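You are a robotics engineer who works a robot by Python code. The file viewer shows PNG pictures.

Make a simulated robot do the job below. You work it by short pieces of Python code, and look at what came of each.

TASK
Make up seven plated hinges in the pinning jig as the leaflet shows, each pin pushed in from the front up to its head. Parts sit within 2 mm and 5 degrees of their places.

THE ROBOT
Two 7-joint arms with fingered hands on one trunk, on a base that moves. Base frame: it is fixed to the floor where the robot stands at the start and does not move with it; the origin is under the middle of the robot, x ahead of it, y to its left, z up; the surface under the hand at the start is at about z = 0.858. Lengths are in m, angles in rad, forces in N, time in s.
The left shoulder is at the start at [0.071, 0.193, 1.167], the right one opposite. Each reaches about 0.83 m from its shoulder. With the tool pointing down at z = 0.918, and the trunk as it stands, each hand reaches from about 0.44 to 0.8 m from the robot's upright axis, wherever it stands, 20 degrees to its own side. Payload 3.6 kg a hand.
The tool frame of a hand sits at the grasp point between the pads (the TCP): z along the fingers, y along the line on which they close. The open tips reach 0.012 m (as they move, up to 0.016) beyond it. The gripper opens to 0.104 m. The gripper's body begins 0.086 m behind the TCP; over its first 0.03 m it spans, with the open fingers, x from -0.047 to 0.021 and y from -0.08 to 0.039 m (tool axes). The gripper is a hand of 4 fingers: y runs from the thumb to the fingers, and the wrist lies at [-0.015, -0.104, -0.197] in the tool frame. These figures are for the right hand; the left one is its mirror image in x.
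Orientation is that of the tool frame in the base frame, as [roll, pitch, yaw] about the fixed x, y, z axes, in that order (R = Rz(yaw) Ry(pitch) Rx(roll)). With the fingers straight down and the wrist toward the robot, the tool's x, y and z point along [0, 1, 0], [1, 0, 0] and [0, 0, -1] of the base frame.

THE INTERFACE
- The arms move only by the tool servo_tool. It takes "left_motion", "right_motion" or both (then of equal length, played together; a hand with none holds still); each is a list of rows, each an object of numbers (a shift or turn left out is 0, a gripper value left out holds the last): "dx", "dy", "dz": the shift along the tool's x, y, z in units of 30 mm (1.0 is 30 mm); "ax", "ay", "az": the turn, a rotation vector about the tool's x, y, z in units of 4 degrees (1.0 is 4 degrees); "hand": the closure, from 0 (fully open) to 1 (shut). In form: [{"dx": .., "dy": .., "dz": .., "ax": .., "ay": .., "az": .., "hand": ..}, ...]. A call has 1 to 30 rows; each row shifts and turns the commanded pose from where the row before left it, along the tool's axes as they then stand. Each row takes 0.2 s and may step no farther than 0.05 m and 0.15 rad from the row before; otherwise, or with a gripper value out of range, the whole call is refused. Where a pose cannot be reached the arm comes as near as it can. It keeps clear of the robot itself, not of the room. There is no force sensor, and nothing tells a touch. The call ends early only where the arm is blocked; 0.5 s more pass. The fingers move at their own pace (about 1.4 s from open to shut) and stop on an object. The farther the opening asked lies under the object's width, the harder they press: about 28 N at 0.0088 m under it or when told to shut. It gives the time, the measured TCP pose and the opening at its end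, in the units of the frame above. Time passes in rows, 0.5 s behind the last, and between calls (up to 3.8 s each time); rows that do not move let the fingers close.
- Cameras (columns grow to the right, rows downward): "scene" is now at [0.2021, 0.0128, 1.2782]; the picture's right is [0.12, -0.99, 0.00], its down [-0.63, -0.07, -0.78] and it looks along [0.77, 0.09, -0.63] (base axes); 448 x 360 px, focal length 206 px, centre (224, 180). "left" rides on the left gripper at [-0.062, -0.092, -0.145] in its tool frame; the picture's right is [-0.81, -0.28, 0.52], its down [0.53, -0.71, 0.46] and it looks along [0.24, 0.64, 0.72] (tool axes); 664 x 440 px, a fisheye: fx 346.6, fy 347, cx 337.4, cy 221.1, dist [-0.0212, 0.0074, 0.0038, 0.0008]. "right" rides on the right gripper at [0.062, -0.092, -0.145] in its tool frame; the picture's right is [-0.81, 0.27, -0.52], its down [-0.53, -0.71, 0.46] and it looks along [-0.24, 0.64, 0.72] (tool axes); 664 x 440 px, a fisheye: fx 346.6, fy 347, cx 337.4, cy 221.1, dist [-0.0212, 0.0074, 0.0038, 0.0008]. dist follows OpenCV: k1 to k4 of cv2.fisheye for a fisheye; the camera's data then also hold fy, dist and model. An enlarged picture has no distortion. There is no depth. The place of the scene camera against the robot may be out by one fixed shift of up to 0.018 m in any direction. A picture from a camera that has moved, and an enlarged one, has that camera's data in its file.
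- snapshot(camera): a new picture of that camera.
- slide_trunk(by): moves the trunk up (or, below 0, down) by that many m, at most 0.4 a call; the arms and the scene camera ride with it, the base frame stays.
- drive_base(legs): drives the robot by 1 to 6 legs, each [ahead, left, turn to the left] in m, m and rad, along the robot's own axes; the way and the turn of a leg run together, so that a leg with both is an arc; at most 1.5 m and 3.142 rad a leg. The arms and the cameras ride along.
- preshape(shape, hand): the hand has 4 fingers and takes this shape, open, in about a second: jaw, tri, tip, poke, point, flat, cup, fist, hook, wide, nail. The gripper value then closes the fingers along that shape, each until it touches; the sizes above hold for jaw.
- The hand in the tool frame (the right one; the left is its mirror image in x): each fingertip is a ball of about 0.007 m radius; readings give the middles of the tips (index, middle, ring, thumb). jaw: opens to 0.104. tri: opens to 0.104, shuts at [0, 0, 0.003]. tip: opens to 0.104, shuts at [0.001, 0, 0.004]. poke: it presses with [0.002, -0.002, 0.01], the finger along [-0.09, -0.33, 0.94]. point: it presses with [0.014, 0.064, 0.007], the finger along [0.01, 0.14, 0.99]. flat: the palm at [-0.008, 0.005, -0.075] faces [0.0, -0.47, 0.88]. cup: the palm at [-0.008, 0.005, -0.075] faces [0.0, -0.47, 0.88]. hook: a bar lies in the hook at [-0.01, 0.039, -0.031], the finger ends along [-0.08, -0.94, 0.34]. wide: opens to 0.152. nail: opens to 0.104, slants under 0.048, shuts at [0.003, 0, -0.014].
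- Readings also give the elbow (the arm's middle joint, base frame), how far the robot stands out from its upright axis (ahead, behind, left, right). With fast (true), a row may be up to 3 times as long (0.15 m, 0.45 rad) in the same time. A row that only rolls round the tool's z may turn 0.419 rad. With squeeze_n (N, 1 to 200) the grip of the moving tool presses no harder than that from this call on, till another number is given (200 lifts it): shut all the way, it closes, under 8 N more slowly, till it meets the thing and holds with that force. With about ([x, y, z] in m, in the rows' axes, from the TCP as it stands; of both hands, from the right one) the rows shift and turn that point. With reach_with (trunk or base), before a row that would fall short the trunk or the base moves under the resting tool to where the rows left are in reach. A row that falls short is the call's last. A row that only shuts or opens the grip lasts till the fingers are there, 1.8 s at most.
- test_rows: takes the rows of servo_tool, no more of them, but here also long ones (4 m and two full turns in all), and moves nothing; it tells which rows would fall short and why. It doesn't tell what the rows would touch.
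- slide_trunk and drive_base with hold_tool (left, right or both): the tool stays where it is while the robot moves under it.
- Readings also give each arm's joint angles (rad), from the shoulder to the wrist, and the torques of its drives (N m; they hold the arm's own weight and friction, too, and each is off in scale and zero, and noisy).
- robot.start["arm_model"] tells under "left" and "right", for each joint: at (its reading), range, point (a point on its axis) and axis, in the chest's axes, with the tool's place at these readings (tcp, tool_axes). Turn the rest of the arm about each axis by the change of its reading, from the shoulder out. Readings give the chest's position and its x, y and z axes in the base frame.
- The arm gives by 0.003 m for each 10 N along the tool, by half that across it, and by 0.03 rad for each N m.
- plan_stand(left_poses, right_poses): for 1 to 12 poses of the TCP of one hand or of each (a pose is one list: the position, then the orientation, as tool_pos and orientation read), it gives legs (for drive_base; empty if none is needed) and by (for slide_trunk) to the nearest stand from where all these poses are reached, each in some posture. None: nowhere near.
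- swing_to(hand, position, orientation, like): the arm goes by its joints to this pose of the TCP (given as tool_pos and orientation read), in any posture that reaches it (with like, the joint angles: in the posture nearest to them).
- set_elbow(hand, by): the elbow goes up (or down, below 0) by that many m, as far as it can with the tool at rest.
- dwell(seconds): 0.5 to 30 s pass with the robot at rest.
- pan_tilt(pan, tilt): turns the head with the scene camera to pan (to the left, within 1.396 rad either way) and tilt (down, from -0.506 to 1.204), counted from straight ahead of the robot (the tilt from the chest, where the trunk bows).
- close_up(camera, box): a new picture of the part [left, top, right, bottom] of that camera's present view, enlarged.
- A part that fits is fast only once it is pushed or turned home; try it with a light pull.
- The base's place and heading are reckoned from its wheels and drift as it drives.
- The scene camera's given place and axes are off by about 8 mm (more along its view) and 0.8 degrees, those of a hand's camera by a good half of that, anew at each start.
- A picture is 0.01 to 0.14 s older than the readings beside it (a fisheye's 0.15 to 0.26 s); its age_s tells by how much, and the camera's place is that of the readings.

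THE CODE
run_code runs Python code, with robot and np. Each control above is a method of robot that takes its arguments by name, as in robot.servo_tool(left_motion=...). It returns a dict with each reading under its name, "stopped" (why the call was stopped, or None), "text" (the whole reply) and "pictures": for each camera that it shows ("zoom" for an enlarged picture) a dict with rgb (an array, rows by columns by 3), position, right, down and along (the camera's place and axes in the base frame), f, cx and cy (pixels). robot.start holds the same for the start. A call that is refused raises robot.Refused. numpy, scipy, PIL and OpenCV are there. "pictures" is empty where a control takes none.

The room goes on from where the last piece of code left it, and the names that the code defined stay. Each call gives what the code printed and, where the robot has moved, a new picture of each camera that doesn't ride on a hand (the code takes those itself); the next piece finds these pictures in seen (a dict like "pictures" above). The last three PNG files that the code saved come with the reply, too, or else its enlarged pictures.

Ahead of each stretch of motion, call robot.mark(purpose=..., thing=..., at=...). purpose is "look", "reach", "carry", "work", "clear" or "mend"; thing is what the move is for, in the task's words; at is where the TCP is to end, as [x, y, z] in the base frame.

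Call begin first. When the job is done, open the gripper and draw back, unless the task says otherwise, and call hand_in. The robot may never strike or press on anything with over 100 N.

Request:
begin()

```text
The code runs in /workdir/runs/start0.
time_s: 0.0
left_tool_pos: [0.4149, 0.1825, 1.1004]
left_orientation: [3.141, 0.001, 1.57]
left_grip_width: 0.1038
left_shape: jaw
left_fingertips: [[-0.0059, 0.0582, 0.0031], [0.0113, 0.0585, 0.0034], [0.0284, 0.0603, -0.0005], [0.0004, -0.0584, 0.0019]]
left_joint angles: [1.752, 0.909, -0.634, 2.4, 1.258, -2.011, 1.154]
left_joint torques: [10.24, 1.96, 4.4, -1.1, -0.59, 0.41, 0.07]
left_elbow: [0.27, 0.4281, 1.126]
right_tool_pos: [0.3807, -0.1786, 1.1855]
right_orientation: [3.141, 0.0, 1.571]
right_grip_width: 0.1039
right_shape: jaw
right_fingertips: [[0.0055, 0.0576, 0.0033], [-0.0105, 0.059, 0.0045], [-0.0274, 0.06, 0.0005], [-0.0002, -0.0596, 0.002]]
right_joint angles: [2.234, 0.944, -0.826, 2.304, 1.595, -2.011, 1.262]
right_joint torques: [9.84, -1.62, 4.72, -2.32, -0.69, 0.36, 0.11]
right_elbow: [0.2656, -0.4328, 1.2204]
trunk travel left (down, up): [-0.4, 0.136]
robot x, y, heading: [-0.0008, -0.0012, -0.0]
stands out: [0.491, 0.26, 0.502, 0.506]
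chest position: [0.0539, -0.0003, 1.1764]
chest axes: [[0.8808, 0.0, -0.4734], [0.0, 1.0, 0.0], [0.4734, 0.0, 0.8808]]
head pan, tilt: [0.119, 0.681]
at 0 s; pictures: scene
```

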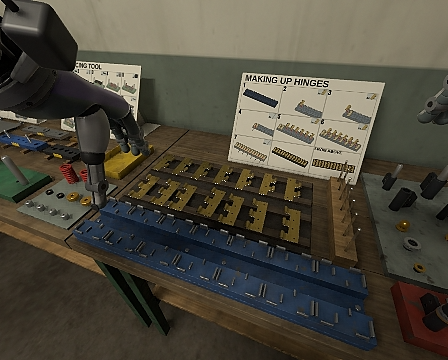

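```python
import numpy as np
from PIL import Image
print(robot.start.keys())
p=robot.start['pictures']['scene']
print({k:v for k,v in p.items() if k!='rgb'})
r=robot.close_up(camera='scene',box=[225,65,390,190])
z=r['pictures']['zoom']
print(z['rgb'].shape,{k:v for k,v in z.items() if k!='rgb'})
Image.fromarray(z['rgb']).save('a.png')
print(r['text'])
```

```text
dict_keys(['stopped', 'text', 'time_s', 'left_tool_pos', 'left_orientation', 'left_grip_width', 'left_shape', 'left_fingertips', 'left_joint angles', 'left_joint torques', 'left_elbow', 'right_tool_pos', 'right_orientation', 'right_grip_width', 'right_shape', 'right_fingertips', 'right_joint angles', 'right_joint torques', 'right_elbow', 'trunk travel left (down, up)', 'robot x, y, heading', 'stands out', 'chest position', 'chest axes', 'head pan, tilt', 'pictures', 'arm_model'])
{'position': array([0.2021, 0.0128, 1.2782]), 'right': array([ 0.119 , -0.9929,  0.    ]), 'down': array([-0.6255, -0.075 , -0.7766]), 'along': array([ 0.7711,  0.0924, -0.63  ]), 'f': 205.5, 'cx': 224.0, 'cy': 180.0, 'age_s': 0.073}
(360, 448, 3) {'position': array([0.2021, 0.0128, 1.2782]), 'right': array([ 0.119 , -0.9929,  0.    ]), 'down': array([-0.6255, -0.075 , -0.7766]), 'along': array([ 0.7711,  0.0924, -0.63  ]), 'f': 558.0, 'cx': -2.7, 'cy': 322.5, 'age_s': 0.073}
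2.72 times; it has an f, cx and cy of its own
at 0 s; pictures: a.png
```

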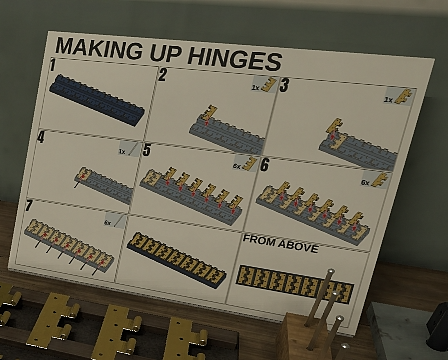

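```python
def zoom(cam,box):
    r=robot.close_up(camera=cam,box=[int(b) for b in box]); return r['pictures']['zoom']
def up(a,s): 
    return np.array(Image.fromarray(a).resize((int(a.shape[1]*s),int(a.shape[0]*s)),Image.LANCZOS))
def save(a,n): Image.fromarray(a).save(n)
boxes=[[272,80,332,128],[318,84,378,132],[230,100,290,148],[272,108,332,156]]
ims=[up(zoom('scene',b)['rgb'],1.7) for b in boxes]
save(np.vstack([np.hstack(ims[:2]),np.hstack(ims[2:])]),'a.png')
boxes=[[312,112,372,160],[224,124,284,172],[264,130,324,178],[304,134,364,182]]
ims=[up(zoom('scene',b)['rgb'],1.7) for b in boxes]
save(np.vstack([np.hstack(ims[:2]),np.hstack(ims[2:])]),'b.png')
```

```text
at 0 s; pictures: a.png, b.png
```

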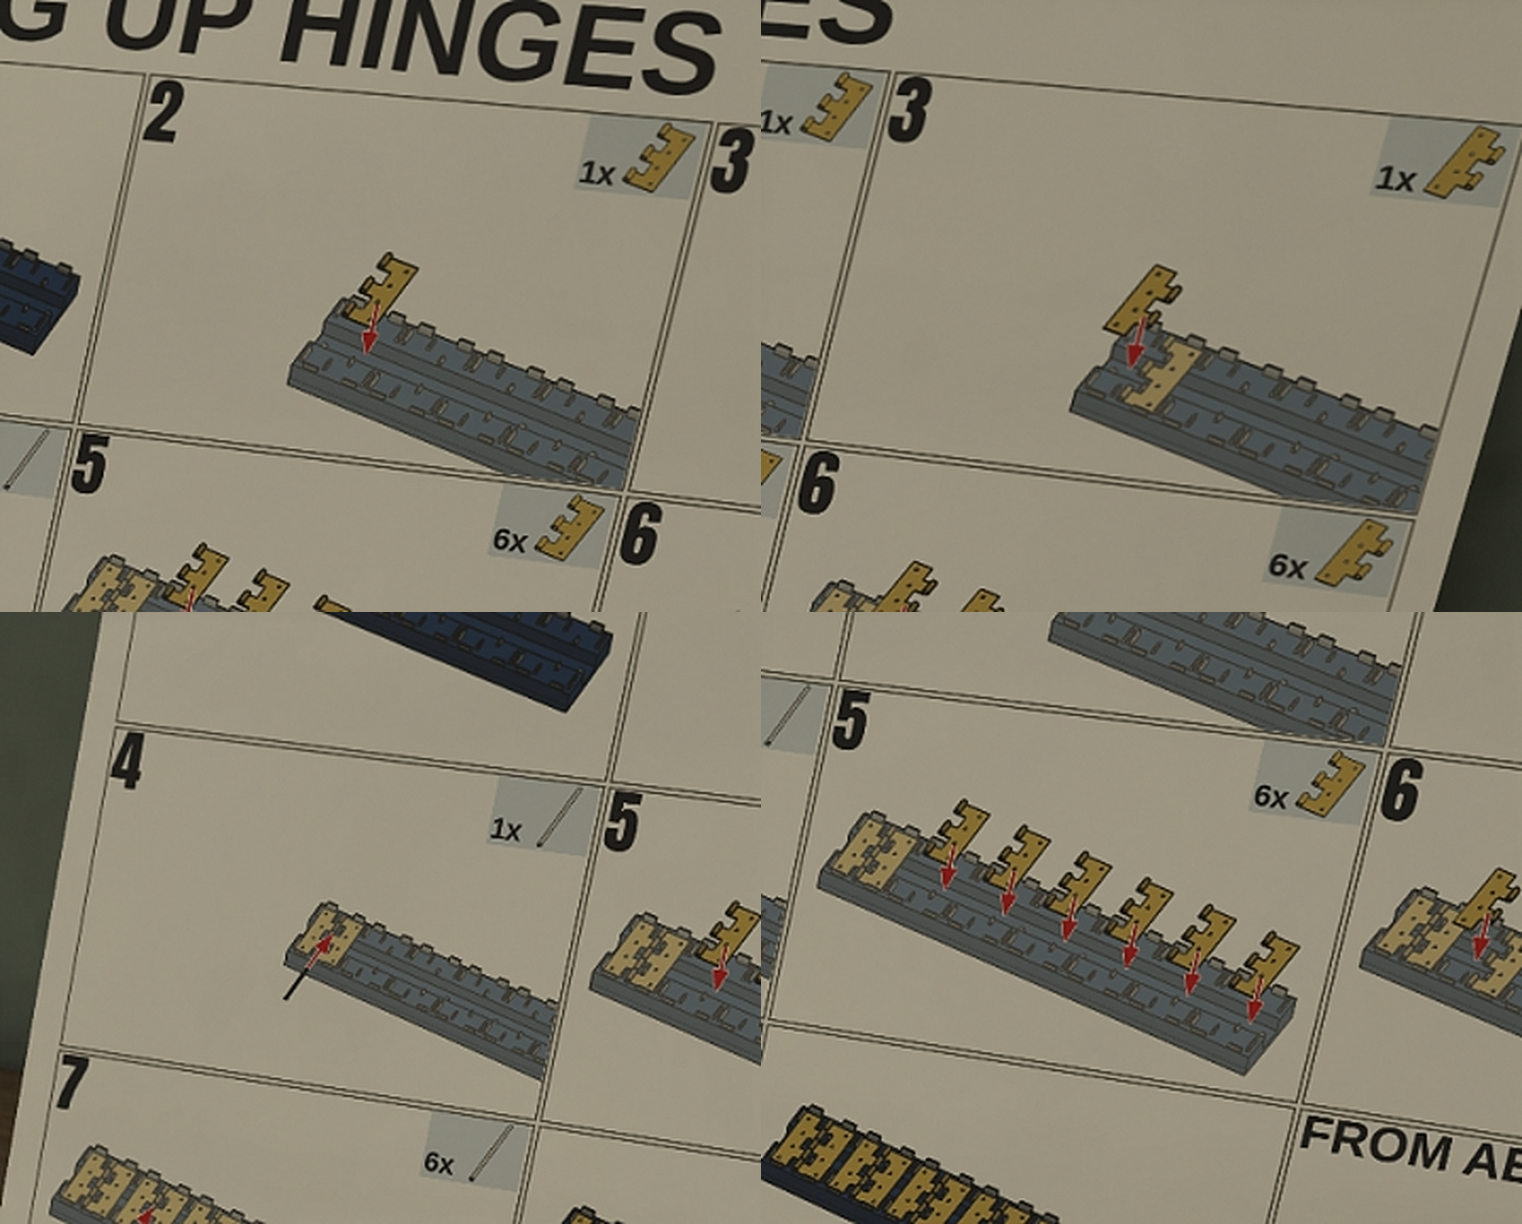

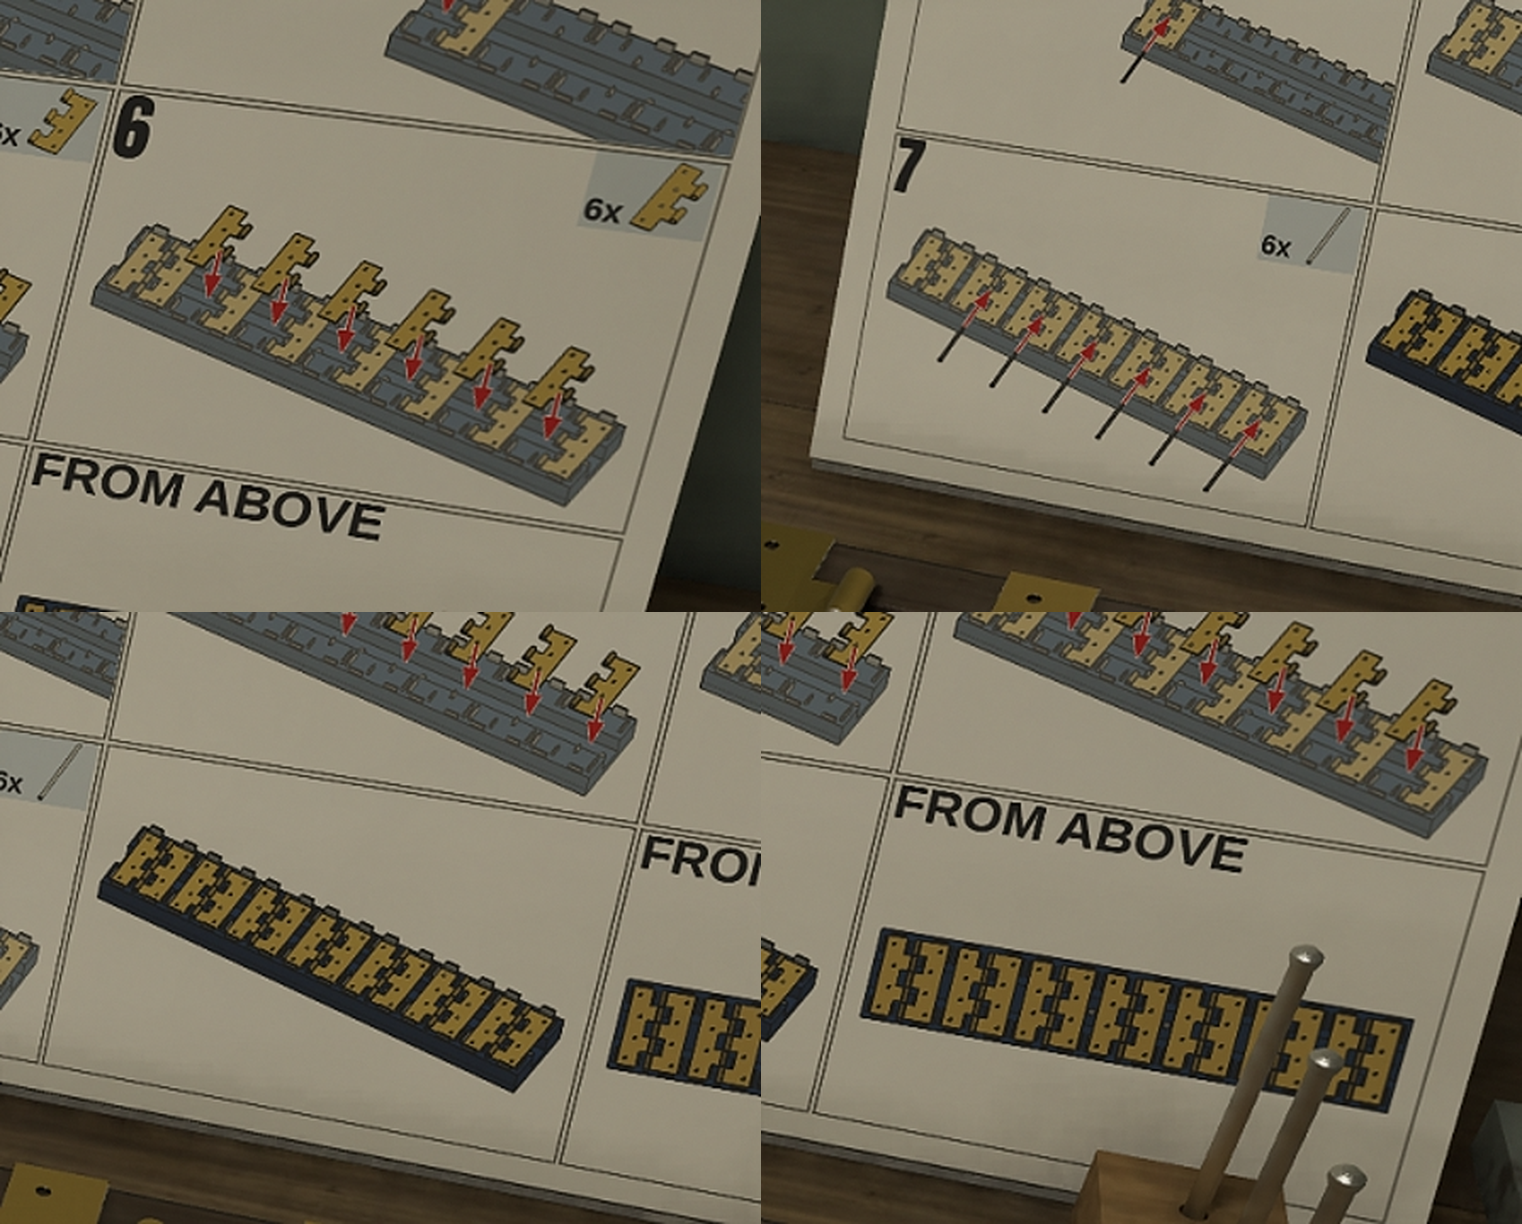

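```python
def mosaic(cam,box,scale=6):
    # tiles of the view, at constant scale
    l,t,r,b=box
    W,H=(448,360) if cam=='scene' else (664,440)
    w=W/scale;h=H/scale
    out=np.zeros((int((b-t)*scale),int((r-l)*scale),3),np.uint8)
    import cv2
    base=robot.snapshot(camera=cam)['pictures'][cam]
    ys=np.arange(t,b,h*0.95); xs=np.arange(l,r,w*0.95)
    for y in ys:
        for x in xs:
            x0=min(x,W-w);y0=min(y,H-h)
            z=robot.close_up(camera=cam,box=[float(x0),float(y0),float(x0+w),float(y0+h)])['pictures']['zoom']
            s=z['f']/base['f']
            # u_zoom = (u - cx)*s + zcx ; out pixel U=(u-l)*scale
            A=np.array([[s/scale,0,(l-base['cx'])*s+z['cx']+0.5*s/scale-0.5],[0,s/scale,(t-base['cy'])*s+z['cy']+0.5*s/scale-0.5]])
            im=cv2.warpAffine(z['rgb'],A,(out.shape[1],out.shape[0]),flags=cv2.WARP_INVERSE_MAP|cv2.INTER_LINEAR)
            m=cv2.warpAffine(np.full(z['rgb'].shape[:2],255,np.uint8),A,(out.shape[1],out.shape[0]),flags=cv2.WARP_INVERSE_MAP|cv2.INTER_LINEAR)==255
            out[m]=im[m]
    cam_=dict(base); cam_['f']=base['f']*scale; cam_['cx']=(base['cx']-l)*scale; cam_['cy']=(base['cy']-t)*scale; cam_['rgb']=out
    return cam_
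def gam(a,g=0.6): return (255*(a/255.)**g).astype(np.uint8)
M0=mosaic('scene',[60,140,400,360])
save(gam(M0['rgb']),'a.png')
print(M0['rgb'].shape)
```

```text
(1320, 2040, 3)
at 0 s; pictures: none, as the robot has not moved
```

View /workdir/runs/start0/a.png

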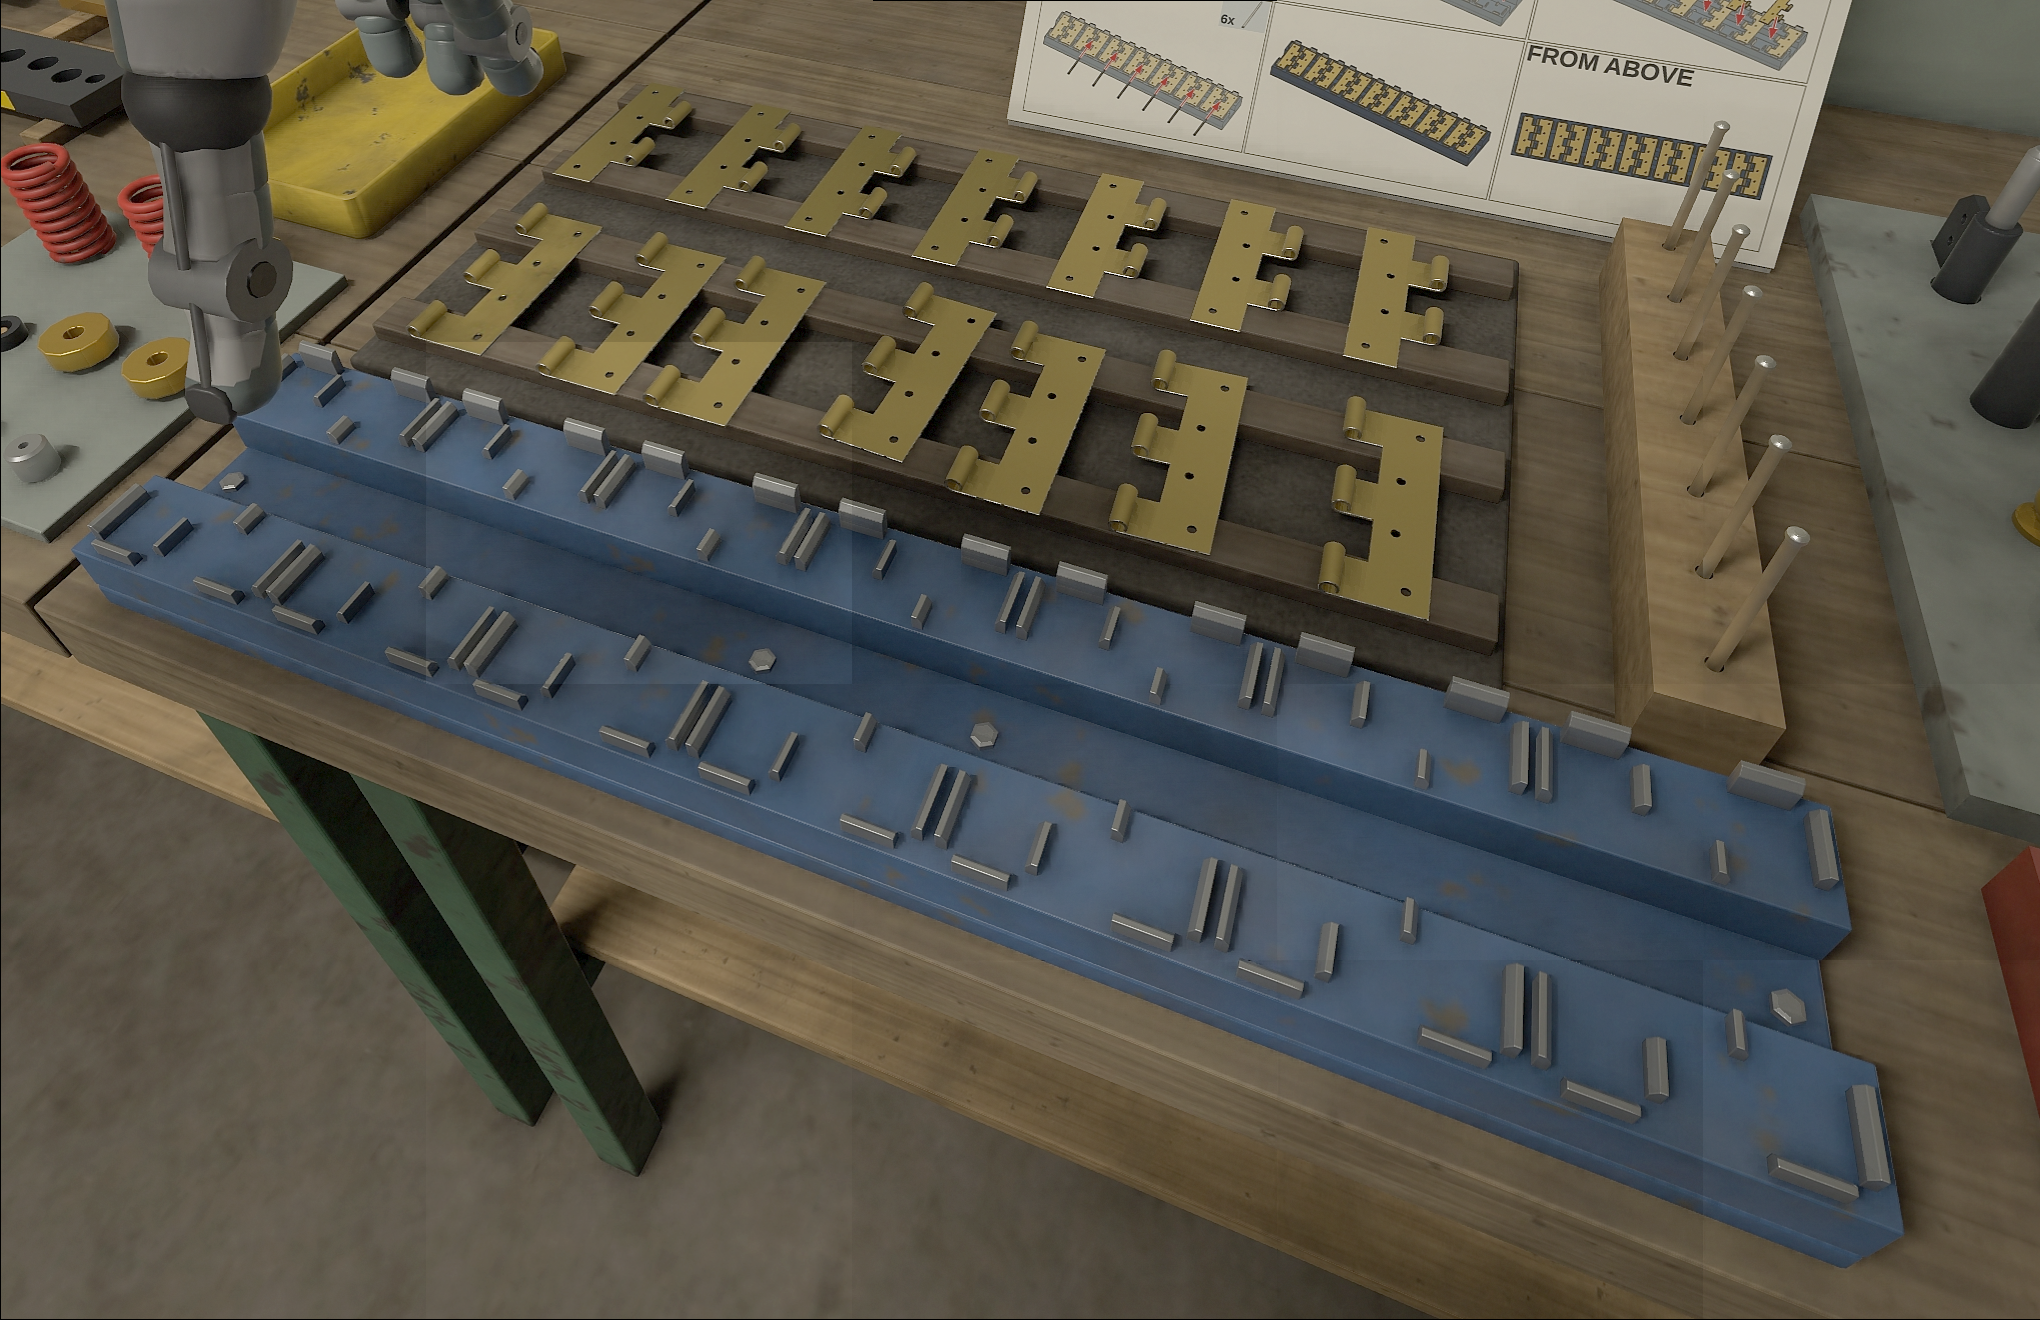

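```python
L0=robot.snapshot(camera='left')['pictures']['left']
R0=robot.snapshot(camera='right')['pictures']['right']
for c in (L0,R0): print({k:v for k,v in c.items() if k!='rgb'})
save(up(gam(L0['rgb']),2),'l.png');save(up(gam(R0['rgb']),2),'r.png')
print(robot.start['arm_model'])
```

```text
{'position': array([0.3236, 0.1206, 1.243 ]), 'right': array([-0.2747, -0.8102, -0.5177]), 'down': array([-0.7129,  0.533 , -0.4557]), 'along': array([ 0.6452,  0.244 , -0.7241]), 'f': 346.6, 'cx': 337.4, 'cy': 221.1, 'fy': 347.0, 'dist': array([-0.0212,  0.0074,  0.0038,  0.0008]), 'model': 'fisheye', 'age_s': 0.184}
{'position': array([ 0.2889, -0.1161,  1.3303]), 'right': array([ 0.2757, -0.8106,  0.5167]), 'down': array([-0.7129, -0.533 , -0.4558]), 'along': array([ 0.6448, -0.2427, -0.7248]), 'f': 346.6, 'cx': 337.4, 'cy': 221.1, 'fy': 347.0, 'dist': array([-0.0212,  0.0074,  0.0038,  0.0008]), 'model': 'fisheye', 'age_s': 0.219}
{'left': {'at': [1.75231, 0.91001, -0.63338, 2.39965, 1.25768, -2.0101, 1.15366], 'range': [[-1.15192, 2.96706], [-0.40143, 2.56563], [-2.56563, 2.56563], [0.03491, 2.51327], [-2.86234, 2.86234], [-2.00713, 2.00713], [-3.00197, 3.00197]], 'point': [[0.02, 0.1246, 0.0], [0.02, 0.1926, 0.0], [0.0765, 0.2665, 0.0104], [0.2175, 0.4284, 0.0602], [0.2147, 0.3598, 0.1283], [0.1691, 0.1978, 0.2284], [0.2191, 0.1978, 0.2054]], 'axis': [[0.0, -1.0, 0.0], [-0.1806, 0.0, 0.9836], [-0.6036, -0.7896, -0.1108], [0.7328, -0.4946, -0.4672], [0.2327, 0.8274, -0.5111], [-0.3826, -0.4052, -0.8303], [-0.9082, 0.0, 0.4185]], 'slides': [False, False, False, False, False, False, False], 'tcp': [0.3545, 0.1828, 0.1041], 'tool_axes': [[0.0, 1.0, 0.0], [0.8808, 0.0, 0.4734], [0.4734, 0.0, -0.8808]]}, 'right': {'at': [2.23472, 0.94475, -0.82519, 2.30453, 1.59523, -2.00992, 1.2624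], 'range': [[-1.15192, 2.96706], [-0.40143, 2.56563], [-2.56563, 2.56563], [0.03491, 2.51327], [-2.86234, 2.86234], [-2.00713, 2.00713], [-3.00197, 3.00197]], 'point': [[0.02, -0.1246, 0.0], [0.02, -0.1926, 0.0], [0.0632, -0.2685, 0.0338], [0.1655, -0.4329, 0.1389], [0.1515, -0.3626, 0.2037], [0.0984, -0.1937, 0.2875], [0.1483, -0.1937, 0.2645]], 'axis': [[0.0, -1.0, 0.0], [0.6162, 0.0, -0.7876], [0.4615, -0.8104, 0.361], [-0.8857, -0.3975, 0.2399], [-0.2712, 0.8623, 0.4276], [0.3983, -0.3038, 0.8655], [0.9084, -0.0001, -0.4181]], 'slides': [False, False, False, False, False, False, False], 'tcp': [0.2838, -0.1787, 0.1633], 'tool_axes': [[0.0002, 1.0, 0.0002], [0.8806, -0.0003, 0.4738], [0.4738, 0.0001, -0.8806]]}}
at 0 s; pictures: l.png, r.png
```

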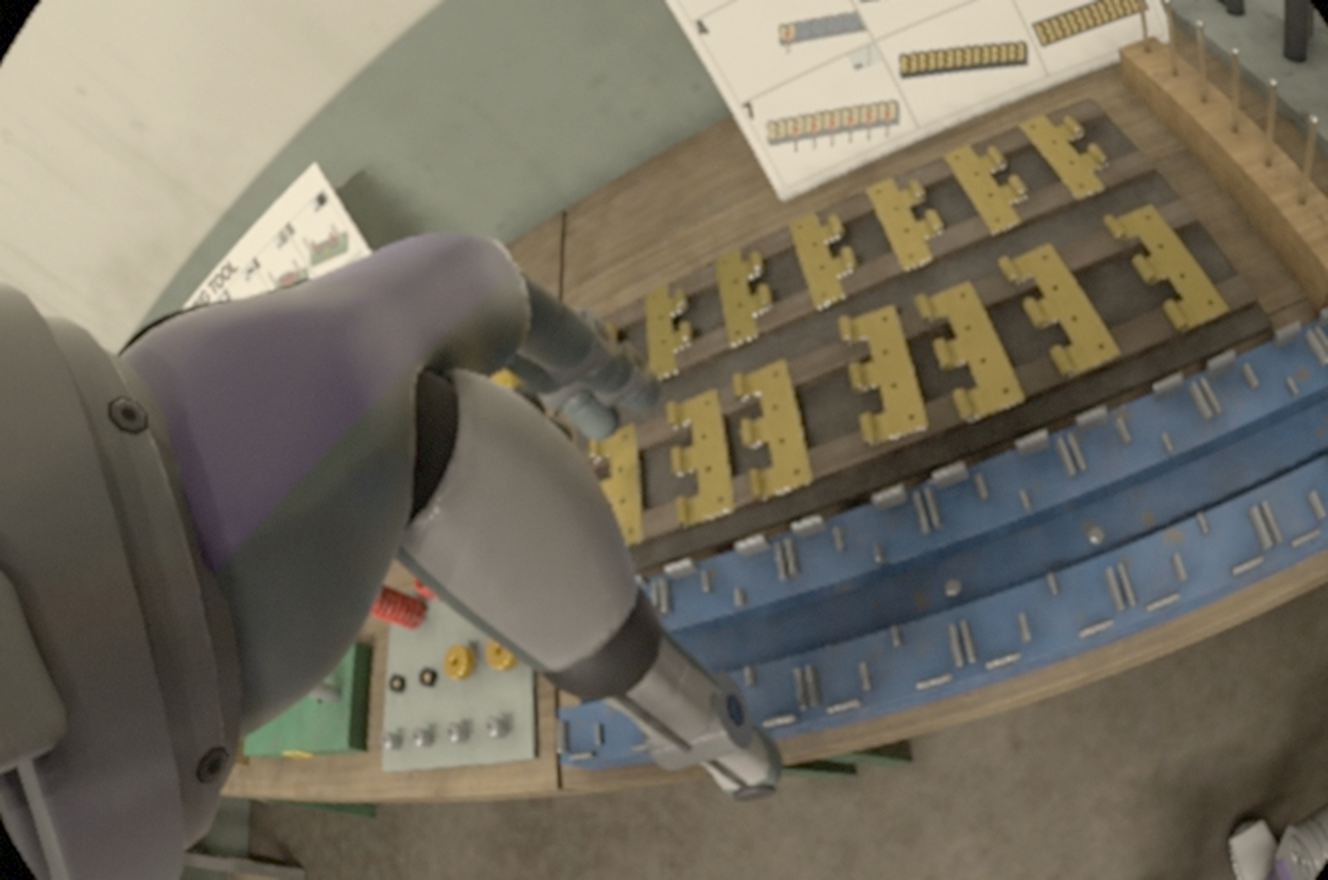

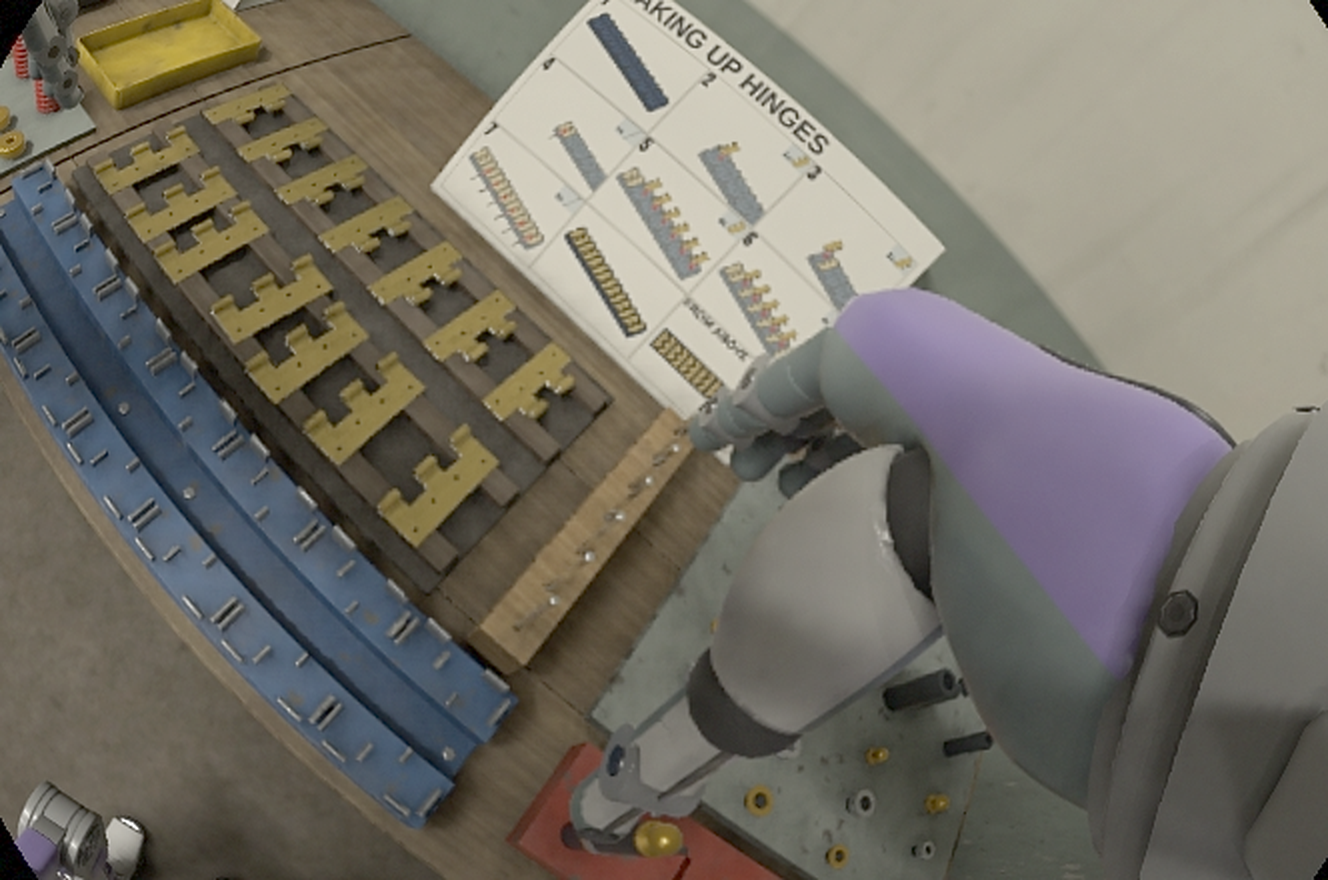

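```python
z=zoom('right',[160,200,271,273])
print({k:v for k,v in z.items() if k!='rgb'},z['rgb'].shape)
z2=zoom('right',[120,320,270,420])
print({k:v for k,v in z2.items() if k!='rgb'},z2['rgb'].shape)
z3=zoom('left',[400,130,511,203])
print({k:v for k,v in z3.items() if k!='rgb'},z3['rgb'].shape)
save(up(gam(z['rgb']),1.5),'a.png');save(up(gam(z2['rgb']),1.5),'b.png');save(up(gam(z3['rgb']),1.5),'c.png')
```

```text
{'position': array([ 0.2889, -0.1161,  1.3303]), 'right': array([ 0.2757, -0.8106,  0.5167]), 'down': array([-0.7129, -0.533 , -0.4558]), 'along': array([ 0.6448, -0.2427, -0.7248]), 'f': 1767.2, 'cx': 1007.3, 'cy': 243.8, 'age_s': 0.219} (664, 664, 3)
{'position': array([ 0.2889, -0.1161,  1.3303]), 'right': array([ 0.2757, -0.8106,  0.5167]), 'down': array([-0.7129, -0.533 , -0.4558]), 'along': array([ 0.6448, -0.2427, -0.7248]), 'f': 1020.1, 'cx': 871.2, 'cy': -218.0, 'age_s': 0.219} (664, 664, 3)
{'position': array([0.3236, 0.1206, 1.243 ]), 'right': array([-0.2747, -0.8102, -0.5177]), 'down': array([-0.7129,  0.533 , -0.4557]), 'along': array([ 0.6452,  0.244 , -0.7241]), 'f': 1732.2, 'cx': -316.7, 'cy': 634.4, 'age_s': 0.184} (664, 664, 3)
at 0 s; pictures: a.png, b.png, c.png
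```

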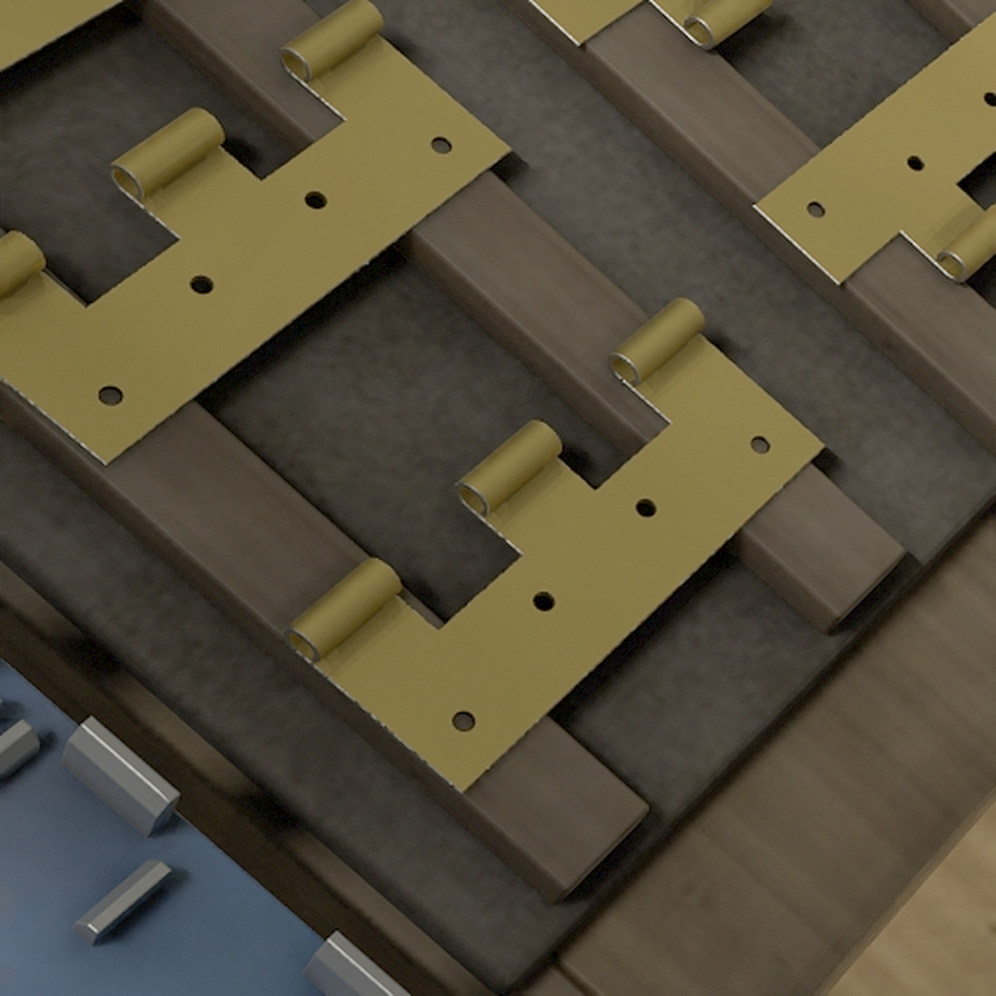

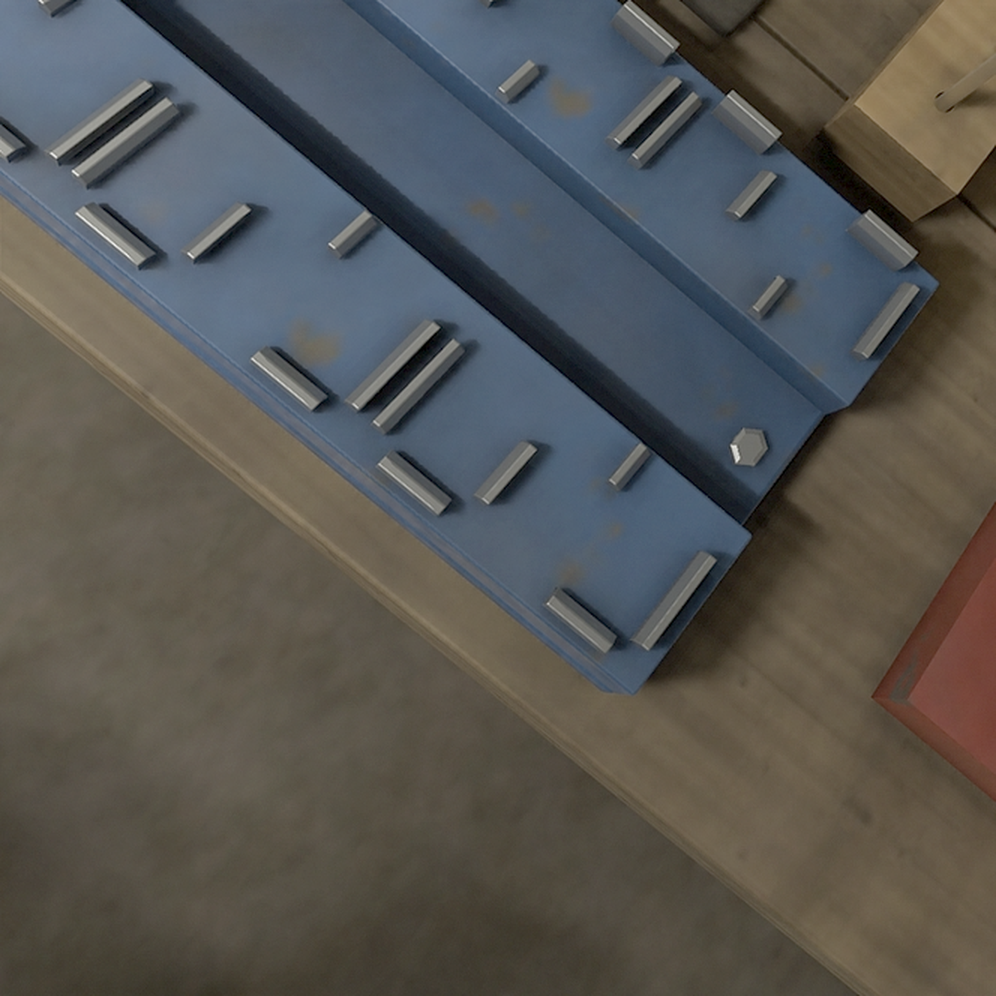

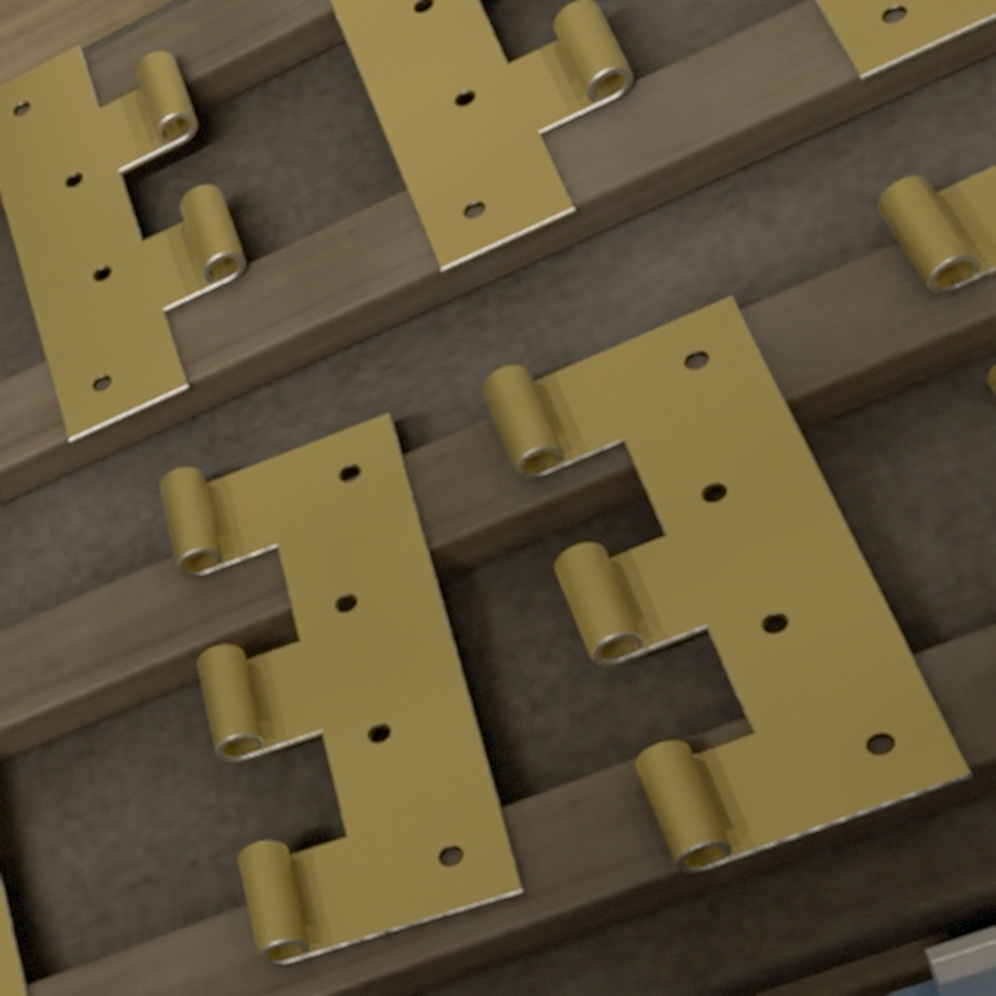

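```python
lib=r'''
import numpy as np, cv2, pickle
from PIL import Image
from scipy.spatial.transform import Rotation as Rot
from scipy.optimize import least_squares
np.set_printoptions(precision=4,suppress=True,linewidth=160)
def up(a,s): return np.array(Image.fromarray(a).resize((int(a.shape[1]*s),int(a.shape[0]*s)),Image.LANCZOS))
def save(a,n): Image.fromarray(a).save(n)
def gam(a,g=0.6): return (255*(a/255.)**g).astype(np.uint8)
def orthon(R):
    u,s,vt=np.linalg.svd(R); return u@vt
def camRT(c):
    return orthon(np.stack([c['right'],c['down'],c['along']],1)),np.array(c['position'],float)
def fish_px(c,d):
    d=np.atleast_2d(d); r=np.hypot(d[:,0],d[:,1]); th=np.arctan2(r,d[:,2])
    if 'dist' in c:
        k=c['dist']; td=th*(1+k[0]*th**2+k[1]*th**4+k[2]*th**6+k[3]*th**8)
        s=td/np.maximum(r,1e-12)
        return np.stack([c['cx']+c['f']*s*d[:,0],c['cy']+c['fy']*s*d[:,1]],1)
    return np.stack([c['cx']+c['f']*d[:,0]/d[:,2],c['cy']+c['f']*d[:,1]/d[:,2]],1)
class View:
    """a resting camera: base picture + enlarged tiles; R,t is the (corrected) pose"""
    def __init__(s,robot,name):
        s.name=name
        r=robot.snapshot(camera=name); s.base=r['pictures'][name]
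        s.read={k:v for k,v in r.items() if k not in('pictures',)}
        s.R0,s.t0=camRT(s.base); s.R,s.t=s.R0.copy(),s.t0.copy(); s.tiles=[]
    def tile(s,robot,box):
        z=robot.close_up(camera=s.name,box=[float(b) for b in box])['pictures']['zoom']; s.tiles.append(z); return z
    def cover(s,robot,P,scale=6,maxn=60):
        H,W=s.base['rgb'].shape[:2]
        D=(np.atleast_2d(P)-s.t)@s.R; D=D[D[:,2]>0.02]
        uv=fish_px(s.base,D); ok=(uv[:,0]>2)&(uv[:,0]<W-2)&(uv[:,1]>2)&(uv[:,1]<H-2)
        D=D[ok];uv=uv[ok]
        w=W/scale; h=H/scale if s.name=='scene' else w
        def inside(z,D):
            q=fish_px(z,D);hh,ww=z['rgb'].shape[:2]
            return (q[:,0]>6)&(q[:,0]<ww-6)&(q[:,1]>6)&(q[:,1]<hh-6)
        todo=np.ones(len(D),bool)
        for z in s.tiles: todo&=~inside(z,D)
        n=0
        while todo.any() and n<maxn:
            u=uv[todo]; y0=u[:,1].min()-3
            band=u[u[:,1]<y0+h*0.85]; x0=band[:,0].min()-3
            sel=band[band[:,0]<x0+w*0.85]; y0=sel[:,1].min()-3
            x0=np.clip(x0,0,W-w); y0=np.clip(y0,0,H-h)
            try: z=s.tile(robot,[x0,y0,x0+w,y0+h]); ins=inside(z,D)
            except Exception as e: ins=np.zeros(len(D),bool)
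            ins|=(uv[:,0]>=x0)&(uv[:,0]<=x0+w*0.5)&(uv[:,1]>=y0)&(uv[:,1]<=y0+h*0.5)&(not (ins&todo).any())
            if not (ins&todo).any(): ins=(uv[:,0]>=x0)&(uv[:,0]<=x0+w)&(uv[:,1]>=y0)&(uv[:,1]<=y0+h)
            todo&=~ins; n+=1
        return n
    def sample_dirs(s,D):
        sh=D.shape[:2]; D=D.reshape(-1,3)
        q=(fish_px(s.base,D)-0.5).astype(np.float32).reshape(*sh,2)
        out=cv2.remap(s.base['rgb'],q[...,0],q[...,1],cv2.INTER_CUBIC)
        best=np.zeros(sh,np.float32)
        zz=np.maximum(D[:,2],1e-6); a=(D[:,0]/zz).reshape(sh).astype(np.float32); b=(D[:,1]/zz).reshape(sh).astype(np.float32)
        for z in s.tiles:
            hh,ww=z['rgb'].shape[:2]
            u=a*np.float32(z['f'])+np.float32(z['cx']-0.5); v=b*np.float32(z['f'])+np.float32(z['cy']-0.5)
            m=np.minimum(np.minimum(u,ww-1-u),np.minimum(v,hh-1-v)); sel=m>best
            if sel.any():
                im=cv2.remap(z['rgb'],np.clip(u,-5,2000),np.clip(v,-5,2000),cv2.INTER_CUBIC,borderMode=cv2.BORDER_REPLICATE); out[sel]=im[sel]; best[sel]=m[sel]
        return out
    def sample(s,P): return s.sample_dirs((P-s.t)@s.R)
    def dirs(s,P):
        D=(np.atleast_2d(P)-s.t)@s.R; return D/np.linalg.norm(D,axis=1,keepdims=True)
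class Plane:
    """picture plane: O is the place of the top-left corner, eu/ev the directions of columns/rows"""
    def __init__(s,O,eu,ev,w,h,res):
        s.O=np.array(O,float);s.eu=np.array(eu,float);s.ev=np.array(ev,float);s.res=res;s.W=int(round(w/res));s.H=int(round(h/res))
    def pts(s,step=1):
        u,v=np.meshgrid(np.arange(0,s.W,step)+0.5,np.arange(0,s.H,step)+0.5)
        return s.O+(u[...,None]*s.eu+v[...,None]*s.ev)*s.res
    def at(s,uv):
        uv=np.atleast_2d(np.array(uv,float)); return s.O+(uv[:,:1]*s.eu+uv[:,1:2]*s.ev)*s.res
    def px(s,P):
        P=np.atleast_2d(P)-s.O; return np.stack([P@s.eu,P@s.ev],1)/s.res
'''
open('lib1.py','w').write(lib); exec(lib)
import time
t0=time.time()
VS=View(robot,'scene');VL=View(robot,'left');VR=View(robot,'right')
pl=Plane([0.85,0.50,0.875],[0,-1,0],[-1,0,0],0.85,0.6,0.0005)
P=pl.pts(20).reshape(-1,3)
P=np.vstack([P,P[P[:,1]<-0.1]+[0,0,0.1]])
for V in (VS,VL,VR):
    print(V.cover(robot,P,maxn=40),time.time()-t0)
for V,n in ((VS,'a'),(VL,'b'),(VR,'c')):
    save(gam(V.sample(pl.pts())),n+'.png')
print(time.time()-t0)
```

```text
30 10.152386903762817
18 22.23858380317688
13 31.18273401260376
57.590795040130615
at 0 s; pictures: a.png, b.png, c.png
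```

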